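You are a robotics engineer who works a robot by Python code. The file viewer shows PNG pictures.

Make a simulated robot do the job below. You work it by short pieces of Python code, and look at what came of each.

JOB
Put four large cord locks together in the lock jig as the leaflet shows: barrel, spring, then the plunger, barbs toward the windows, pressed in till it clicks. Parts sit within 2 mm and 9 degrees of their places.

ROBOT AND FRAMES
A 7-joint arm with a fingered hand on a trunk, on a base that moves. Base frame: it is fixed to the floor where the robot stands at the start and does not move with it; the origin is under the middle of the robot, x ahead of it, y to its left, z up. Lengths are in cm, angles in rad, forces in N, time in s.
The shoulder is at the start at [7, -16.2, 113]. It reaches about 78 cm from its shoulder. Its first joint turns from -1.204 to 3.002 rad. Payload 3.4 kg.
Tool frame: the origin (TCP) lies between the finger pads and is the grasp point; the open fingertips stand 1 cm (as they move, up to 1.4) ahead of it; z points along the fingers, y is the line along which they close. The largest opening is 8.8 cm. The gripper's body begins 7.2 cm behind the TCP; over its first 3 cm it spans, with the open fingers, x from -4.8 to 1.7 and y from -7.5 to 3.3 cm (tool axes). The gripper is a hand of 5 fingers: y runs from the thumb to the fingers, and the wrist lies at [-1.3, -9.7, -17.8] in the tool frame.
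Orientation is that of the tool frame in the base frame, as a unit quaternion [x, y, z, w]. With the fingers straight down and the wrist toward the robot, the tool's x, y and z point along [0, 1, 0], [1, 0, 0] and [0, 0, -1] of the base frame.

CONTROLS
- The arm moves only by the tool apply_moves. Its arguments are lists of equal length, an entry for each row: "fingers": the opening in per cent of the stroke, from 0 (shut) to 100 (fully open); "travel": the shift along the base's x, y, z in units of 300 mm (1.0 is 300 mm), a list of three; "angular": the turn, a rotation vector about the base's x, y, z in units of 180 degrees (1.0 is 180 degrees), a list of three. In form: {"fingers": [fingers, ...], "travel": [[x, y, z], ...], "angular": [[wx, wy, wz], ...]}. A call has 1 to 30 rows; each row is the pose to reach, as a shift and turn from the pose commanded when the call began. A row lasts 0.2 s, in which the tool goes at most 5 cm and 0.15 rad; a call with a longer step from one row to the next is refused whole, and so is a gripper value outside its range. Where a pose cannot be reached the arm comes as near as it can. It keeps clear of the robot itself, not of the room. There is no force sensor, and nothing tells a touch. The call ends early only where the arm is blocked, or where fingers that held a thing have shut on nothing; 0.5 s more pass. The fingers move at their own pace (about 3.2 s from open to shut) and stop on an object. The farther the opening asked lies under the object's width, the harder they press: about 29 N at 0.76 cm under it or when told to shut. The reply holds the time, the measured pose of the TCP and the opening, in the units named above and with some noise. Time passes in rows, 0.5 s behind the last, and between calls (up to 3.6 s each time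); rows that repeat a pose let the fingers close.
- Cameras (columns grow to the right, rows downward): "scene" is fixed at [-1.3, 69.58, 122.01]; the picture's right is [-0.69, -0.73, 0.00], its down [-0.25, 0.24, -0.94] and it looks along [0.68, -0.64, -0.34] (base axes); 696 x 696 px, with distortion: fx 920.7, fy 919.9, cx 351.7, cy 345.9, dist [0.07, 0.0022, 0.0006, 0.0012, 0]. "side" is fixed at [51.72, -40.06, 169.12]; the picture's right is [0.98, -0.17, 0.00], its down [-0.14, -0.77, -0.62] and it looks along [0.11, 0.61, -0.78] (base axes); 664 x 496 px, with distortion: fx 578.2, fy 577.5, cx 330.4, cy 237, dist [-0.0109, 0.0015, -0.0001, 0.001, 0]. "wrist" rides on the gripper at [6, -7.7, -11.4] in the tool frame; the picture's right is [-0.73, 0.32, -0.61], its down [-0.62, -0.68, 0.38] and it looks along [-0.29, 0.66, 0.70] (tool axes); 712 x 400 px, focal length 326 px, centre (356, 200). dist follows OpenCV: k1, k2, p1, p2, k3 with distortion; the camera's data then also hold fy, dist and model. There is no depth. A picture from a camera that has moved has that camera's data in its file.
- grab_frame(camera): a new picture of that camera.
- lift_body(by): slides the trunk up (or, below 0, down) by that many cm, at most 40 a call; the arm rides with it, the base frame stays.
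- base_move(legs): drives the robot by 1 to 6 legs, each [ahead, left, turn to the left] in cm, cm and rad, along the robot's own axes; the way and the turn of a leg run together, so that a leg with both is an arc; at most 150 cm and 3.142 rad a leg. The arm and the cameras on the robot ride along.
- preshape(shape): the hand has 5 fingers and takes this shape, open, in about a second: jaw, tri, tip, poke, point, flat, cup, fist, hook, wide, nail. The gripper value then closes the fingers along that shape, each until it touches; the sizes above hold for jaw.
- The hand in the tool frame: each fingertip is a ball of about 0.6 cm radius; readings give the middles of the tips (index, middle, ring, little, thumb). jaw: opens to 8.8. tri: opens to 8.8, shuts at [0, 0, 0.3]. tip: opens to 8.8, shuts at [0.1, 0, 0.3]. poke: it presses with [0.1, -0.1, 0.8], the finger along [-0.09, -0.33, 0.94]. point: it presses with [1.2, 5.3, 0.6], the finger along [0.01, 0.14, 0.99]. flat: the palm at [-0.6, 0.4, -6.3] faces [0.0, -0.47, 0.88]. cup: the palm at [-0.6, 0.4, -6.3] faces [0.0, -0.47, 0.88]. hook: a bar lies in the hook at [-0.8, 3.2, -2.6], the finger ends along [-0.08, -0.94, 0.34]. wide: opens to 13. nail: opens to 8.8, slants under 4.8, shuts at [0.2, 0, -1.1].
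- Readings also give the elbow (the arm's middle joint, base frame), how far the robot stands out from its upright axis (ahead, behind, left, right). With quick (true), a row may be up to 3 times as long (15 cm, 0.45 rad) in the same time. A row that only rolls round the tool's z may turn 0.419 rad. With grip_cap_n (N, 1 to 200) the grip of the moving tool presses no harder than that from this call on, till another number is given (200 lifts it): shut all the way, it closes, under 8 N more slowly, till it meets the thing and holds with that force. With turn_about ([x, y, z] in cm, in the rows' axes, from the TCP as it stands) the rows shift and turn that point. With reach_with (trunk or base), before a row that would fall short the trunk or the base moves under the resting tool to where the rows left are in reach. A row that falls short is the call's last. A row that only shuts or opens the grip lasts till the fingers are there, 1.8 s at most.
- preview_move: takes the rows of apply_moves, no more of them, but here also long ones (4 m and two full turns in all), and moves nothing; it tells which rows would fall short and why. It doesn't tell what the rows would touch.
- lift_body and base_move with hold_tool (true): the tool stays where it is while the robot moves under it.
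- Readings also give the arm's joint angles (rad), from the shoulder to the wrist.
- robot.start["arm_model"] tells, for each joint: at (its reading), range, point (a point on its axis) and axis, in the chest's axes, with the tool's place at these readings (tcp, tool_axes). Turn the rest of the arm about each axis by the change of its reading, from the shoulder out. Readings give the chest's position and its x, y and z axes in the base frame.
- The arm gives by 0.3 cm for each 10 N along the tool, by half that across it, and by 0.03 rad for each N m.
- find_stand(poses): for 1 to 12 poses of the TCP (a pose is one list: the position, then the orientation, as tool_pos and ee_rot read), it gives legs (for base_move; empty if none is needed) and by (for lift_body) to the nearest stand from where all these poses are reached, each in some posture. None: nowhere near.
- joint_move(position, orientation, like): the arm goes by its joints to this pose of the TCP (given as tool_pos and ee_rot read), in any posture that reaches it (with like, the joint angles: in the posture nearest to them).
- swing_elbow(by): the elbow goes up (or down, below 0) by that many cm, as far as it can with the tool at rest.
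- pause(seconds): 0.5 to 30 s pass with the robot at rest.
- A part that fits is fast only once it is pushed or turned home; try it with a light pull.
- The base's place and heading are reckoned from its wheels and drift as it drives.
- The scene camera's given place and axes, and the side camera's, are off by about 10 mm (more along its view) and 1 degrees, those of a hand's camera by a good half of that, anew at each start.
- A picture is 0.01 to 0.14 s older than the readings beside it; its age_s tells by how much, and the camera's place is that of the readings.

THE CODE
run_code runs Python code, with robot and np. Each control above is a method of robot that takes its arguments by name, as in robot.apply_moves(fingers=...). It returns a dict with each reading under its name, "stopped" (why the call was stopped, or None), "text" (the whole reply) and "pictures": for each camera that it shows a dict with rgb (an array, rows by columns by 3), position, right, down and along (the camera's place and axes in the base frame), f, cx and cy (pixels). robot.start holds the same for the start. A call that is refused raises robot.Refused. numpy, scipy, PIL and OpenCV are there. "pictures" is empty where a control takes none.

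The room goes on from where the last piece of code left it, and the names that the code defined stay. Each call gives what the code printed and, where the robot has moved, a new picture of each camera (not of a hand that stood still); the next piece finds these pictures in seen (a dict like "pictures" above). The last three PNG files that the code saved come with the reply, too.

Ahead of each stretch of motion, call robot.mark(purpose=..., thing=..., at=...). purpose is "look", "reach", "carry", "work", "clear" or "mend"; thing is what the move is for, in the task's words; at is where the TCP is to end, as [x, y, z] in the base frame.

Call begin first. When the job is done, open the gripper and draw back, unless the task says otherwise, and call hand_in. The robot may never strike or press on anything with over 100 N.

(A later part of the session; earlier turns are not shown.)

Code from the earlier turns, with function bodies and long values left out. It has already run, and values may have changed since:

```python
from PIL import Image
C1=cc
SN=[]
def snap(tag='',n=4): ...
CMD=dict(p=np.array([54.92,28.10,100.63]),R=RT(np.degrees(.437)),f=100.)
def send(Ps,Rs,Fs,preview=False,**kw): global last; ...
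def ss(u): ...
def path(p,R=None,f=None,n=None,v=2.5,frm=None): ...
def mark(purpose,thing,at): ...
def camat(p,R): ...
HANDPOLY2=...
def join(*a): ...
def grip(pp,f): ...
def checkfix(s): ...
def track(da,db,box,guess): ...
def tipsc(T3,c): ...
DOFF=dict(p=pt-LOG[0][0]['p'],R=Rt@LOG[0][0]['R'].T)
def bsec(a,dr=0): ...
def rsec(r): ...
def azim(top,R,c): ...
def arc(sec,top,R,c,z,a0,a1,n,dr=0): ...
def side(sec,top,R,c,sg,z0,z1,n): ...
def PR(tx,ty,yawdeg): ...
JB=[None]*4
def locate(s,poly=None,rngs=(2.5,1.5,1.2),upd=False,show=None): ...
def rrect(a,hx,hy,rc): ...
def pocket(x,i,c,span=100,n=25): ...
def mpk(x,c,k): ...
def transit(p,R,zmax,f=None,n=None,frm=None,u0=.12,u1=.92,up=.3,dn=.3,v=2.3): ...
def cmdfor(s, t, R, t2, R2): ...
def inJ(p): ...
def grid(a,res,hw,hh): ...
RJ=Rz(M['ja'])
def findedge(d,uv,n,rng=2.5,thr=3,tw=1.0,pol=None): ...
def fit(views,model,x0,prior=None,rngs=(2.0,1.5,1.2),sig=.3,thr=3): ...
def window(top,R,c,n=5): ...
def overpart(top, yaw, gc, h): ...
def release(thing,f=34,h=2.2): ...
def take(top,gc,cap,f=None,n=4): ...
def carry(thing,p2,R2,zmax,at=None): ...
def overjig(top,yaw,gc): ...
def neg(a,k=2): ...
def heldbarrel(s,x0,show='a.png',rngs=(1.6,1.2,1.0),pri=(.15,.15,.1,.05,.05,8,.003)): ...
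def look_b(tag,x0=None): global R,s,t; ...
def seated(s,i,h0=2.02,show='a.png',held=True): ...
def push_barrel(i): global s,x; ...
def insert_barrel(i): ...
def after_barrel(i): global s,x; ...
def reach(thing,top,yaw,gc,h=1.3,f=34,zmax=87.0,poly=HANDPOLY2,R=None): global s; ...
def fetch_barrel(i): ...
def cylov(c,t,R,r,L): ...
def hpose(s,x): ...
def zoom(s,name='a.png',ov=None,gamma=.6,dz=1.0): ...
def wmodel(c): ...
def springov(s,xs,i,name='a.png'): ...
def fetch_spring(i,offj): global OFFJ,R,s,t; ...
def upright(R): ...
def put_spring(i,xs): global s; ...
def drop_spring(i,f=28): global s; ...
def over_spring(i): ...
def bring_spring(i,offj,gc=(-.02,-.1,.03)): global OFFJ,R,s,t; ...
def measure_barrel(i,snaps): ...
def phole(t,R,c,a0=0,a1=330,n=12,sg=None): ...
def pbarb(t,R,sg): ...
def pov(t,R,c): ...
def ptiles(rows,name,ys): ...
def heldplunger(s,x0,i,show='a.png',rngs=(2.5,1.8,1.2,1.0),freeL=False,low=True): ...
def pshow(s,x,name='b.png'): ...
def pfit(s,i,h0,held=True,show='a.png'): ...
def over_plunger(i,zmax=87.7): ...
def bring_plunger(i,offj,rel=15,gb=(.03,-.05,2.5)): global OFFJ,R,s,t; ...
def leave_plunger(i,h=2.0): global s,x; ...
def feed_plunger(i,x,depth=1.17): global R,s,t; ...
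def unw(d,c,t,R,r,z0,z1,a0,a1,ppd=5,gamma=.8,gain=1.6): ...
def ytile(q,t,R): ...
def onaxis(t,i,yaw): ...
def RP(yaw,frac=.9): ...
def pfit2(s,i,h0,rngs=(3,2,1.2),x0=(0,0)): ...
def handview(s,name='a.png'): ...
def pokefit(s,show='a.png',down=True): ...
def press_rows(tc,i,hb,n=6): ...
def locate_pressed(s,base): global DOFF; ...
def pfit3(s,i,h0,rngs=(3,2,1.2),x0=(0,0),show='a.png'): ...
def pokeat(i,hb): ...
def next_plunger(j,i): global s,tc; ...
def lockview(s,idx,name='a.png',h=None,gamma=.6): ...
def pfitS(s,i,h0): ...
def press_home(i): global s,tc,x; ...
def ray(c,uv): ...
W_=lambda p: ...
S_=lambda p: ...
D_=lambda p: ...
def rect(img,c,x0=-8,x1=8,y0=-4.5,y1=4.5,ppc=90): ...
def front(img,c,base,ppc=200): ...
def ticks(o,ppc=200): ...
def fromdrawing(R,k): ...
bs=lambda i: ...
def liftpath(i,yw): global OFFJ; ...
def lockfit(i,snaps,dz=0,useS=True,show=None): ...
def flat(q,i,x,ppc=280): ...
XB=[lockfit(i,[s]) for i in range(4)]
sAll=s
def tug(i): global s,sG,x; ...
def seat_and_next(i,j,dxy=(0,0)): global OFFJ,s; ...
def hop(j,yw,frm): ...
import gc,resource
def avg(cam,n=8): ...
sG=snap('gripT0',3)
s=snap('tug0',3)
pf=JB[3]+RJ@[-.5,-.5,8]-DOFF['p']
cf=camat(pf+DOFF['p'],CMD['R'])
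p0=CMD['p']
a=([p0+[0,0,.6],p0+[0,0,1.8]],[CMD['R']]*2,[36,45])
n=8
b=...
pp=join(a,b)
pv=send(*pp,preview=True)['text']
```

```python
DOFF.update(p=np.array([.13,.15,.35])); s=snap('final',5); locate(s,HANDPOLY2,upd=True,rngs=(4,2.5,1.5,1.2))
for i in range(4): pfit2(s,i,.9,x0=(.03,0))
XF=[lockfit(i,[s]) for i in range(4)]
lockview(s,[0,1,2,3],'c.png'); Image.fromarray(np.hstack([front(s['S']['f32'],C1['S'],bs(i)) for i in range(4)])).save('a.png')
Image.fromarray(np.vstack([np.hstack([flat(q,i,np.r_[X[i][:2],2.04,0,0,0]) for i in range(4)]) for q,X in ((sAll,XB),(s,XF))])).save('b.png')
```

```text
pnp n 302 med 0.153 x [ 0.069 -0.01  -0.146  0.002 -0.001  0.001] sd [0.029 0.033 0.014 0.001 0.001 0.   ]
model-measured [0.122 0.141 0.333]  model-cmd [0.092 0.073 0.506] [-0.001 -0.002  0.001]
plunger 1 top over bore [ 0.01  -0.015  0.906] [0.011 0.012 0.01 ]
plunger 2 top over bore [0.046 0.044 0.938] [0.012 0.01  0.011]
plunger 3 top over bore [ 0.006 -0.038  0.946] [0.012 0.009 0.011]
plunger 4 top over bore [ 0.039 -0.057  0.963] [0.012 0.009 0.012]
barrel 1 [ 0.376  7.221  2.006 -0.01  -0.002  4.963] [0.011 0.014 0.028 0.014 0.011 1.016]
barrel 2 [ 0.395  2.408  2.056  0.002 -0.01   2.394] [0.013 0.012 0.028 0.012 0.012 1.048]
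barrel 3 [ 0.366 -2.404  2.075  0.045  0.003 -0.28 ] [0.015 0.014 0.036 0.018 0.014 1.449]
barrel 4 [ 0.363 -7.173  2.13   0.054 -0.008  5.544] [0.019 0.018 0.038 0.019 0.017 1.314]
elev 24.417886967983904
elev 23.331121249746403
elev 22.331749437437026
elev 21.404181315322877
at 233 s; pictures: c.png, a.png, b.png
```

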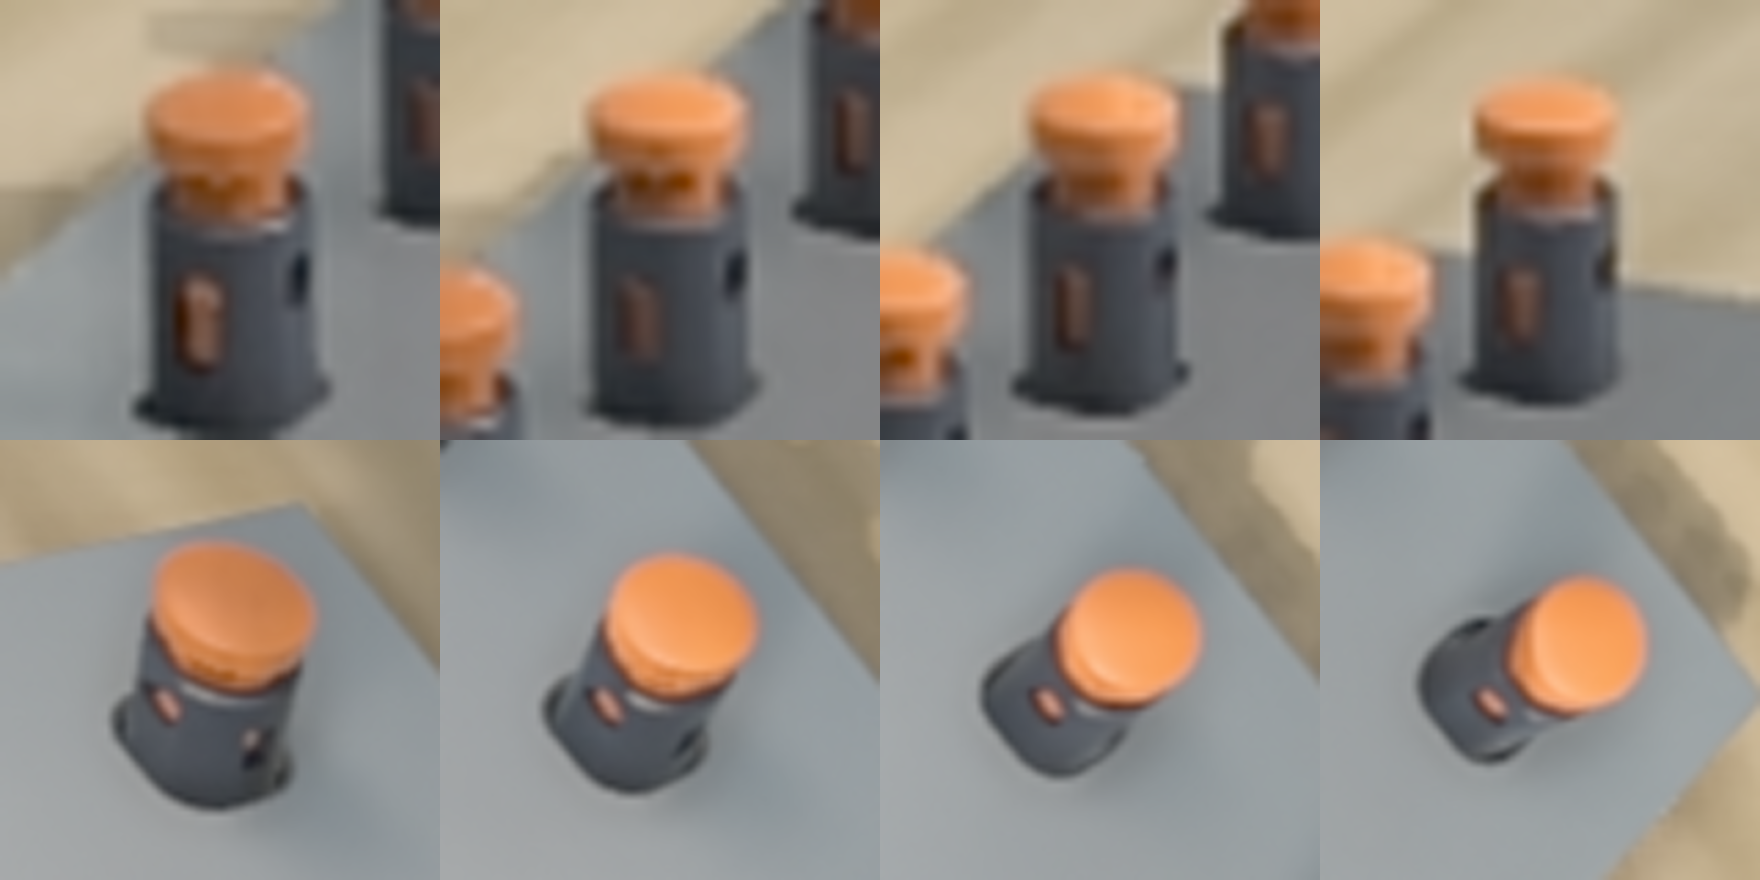

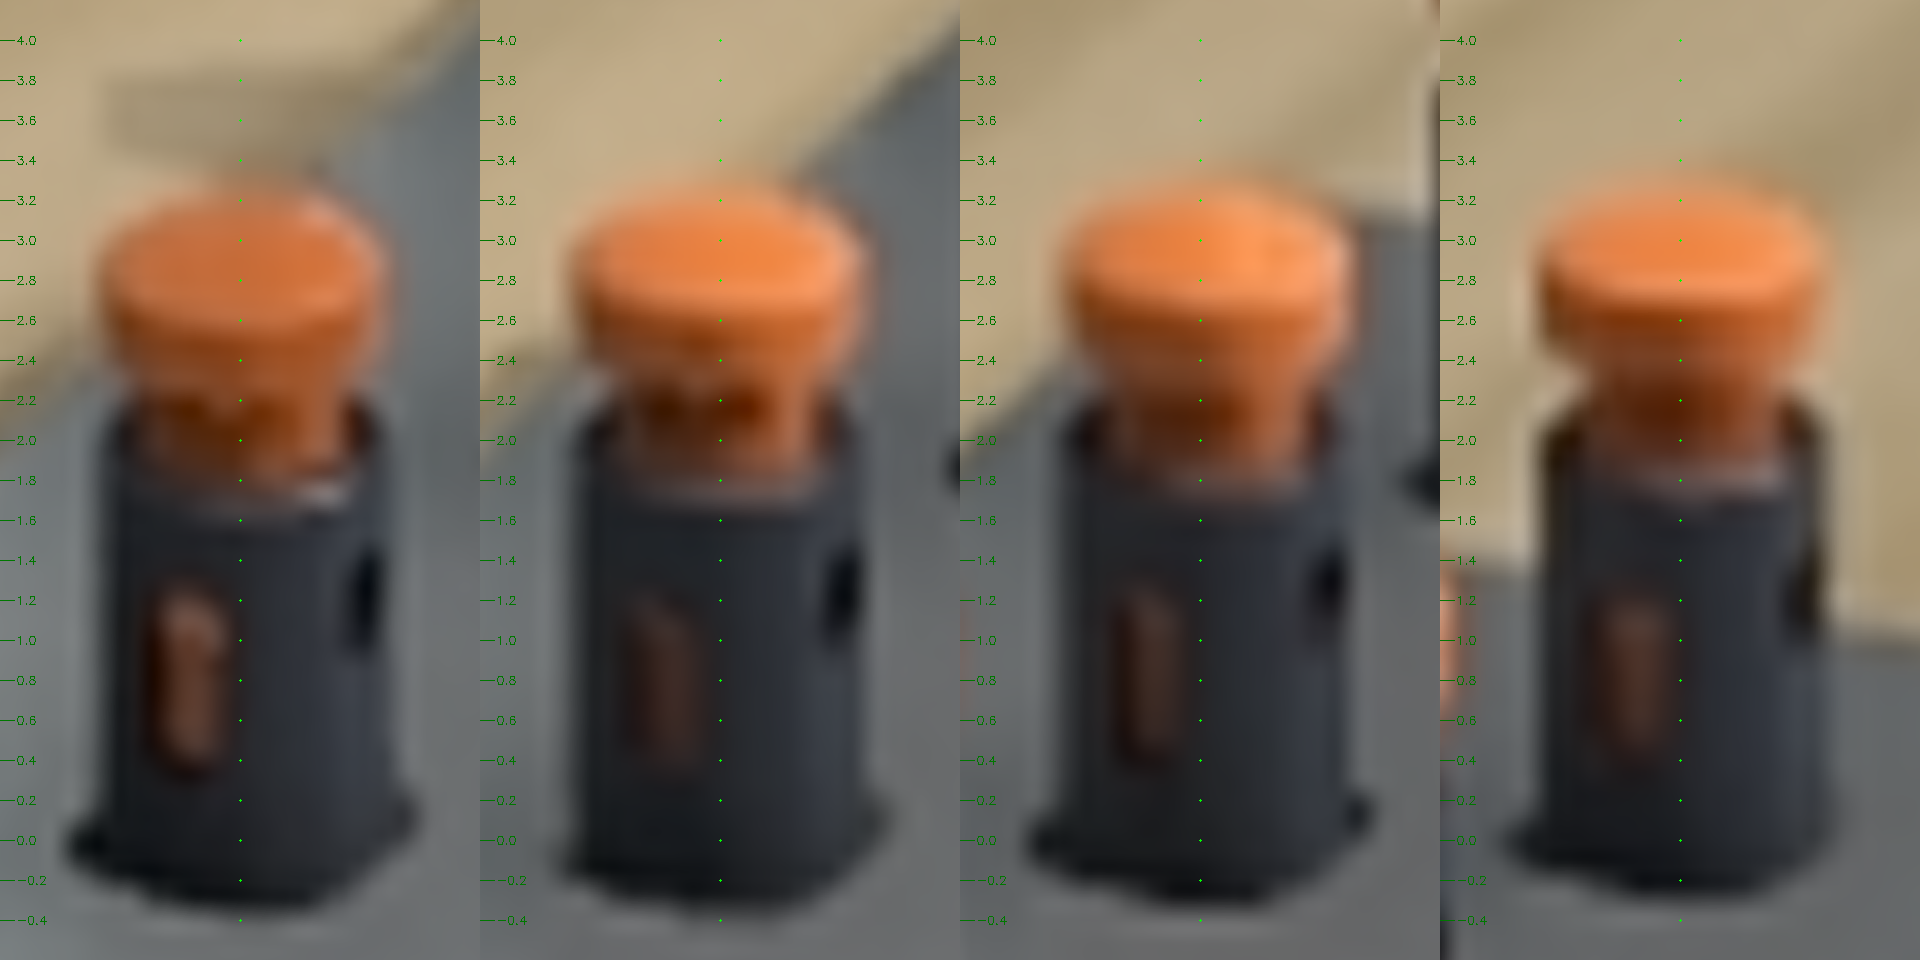

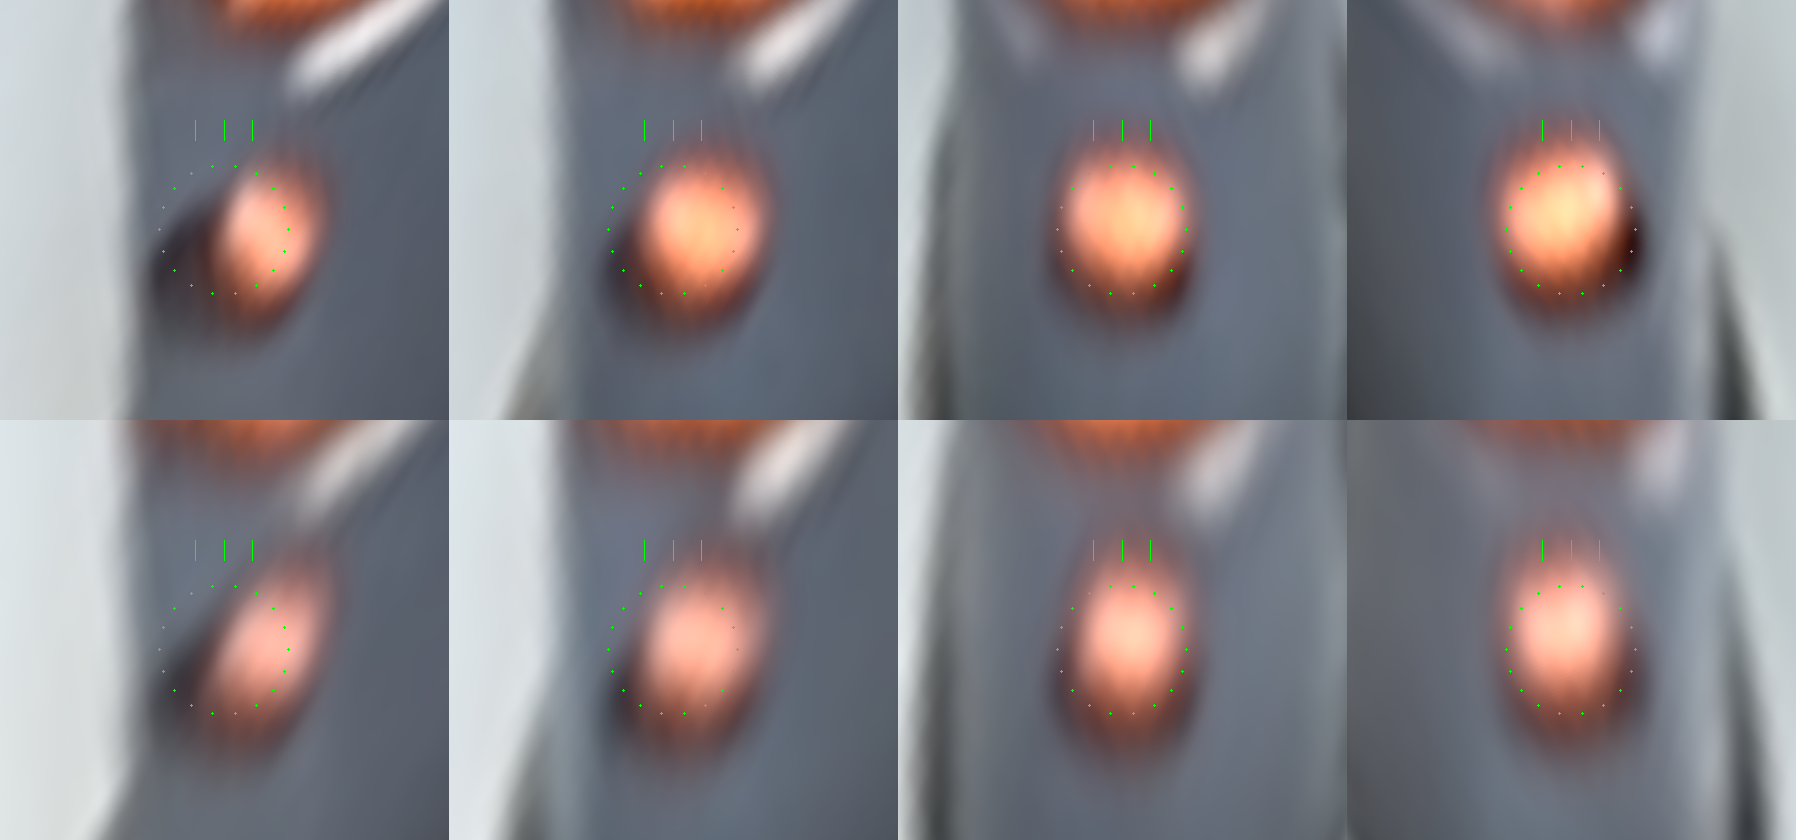

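Request:
hand_in()

```text
Handed in.
```

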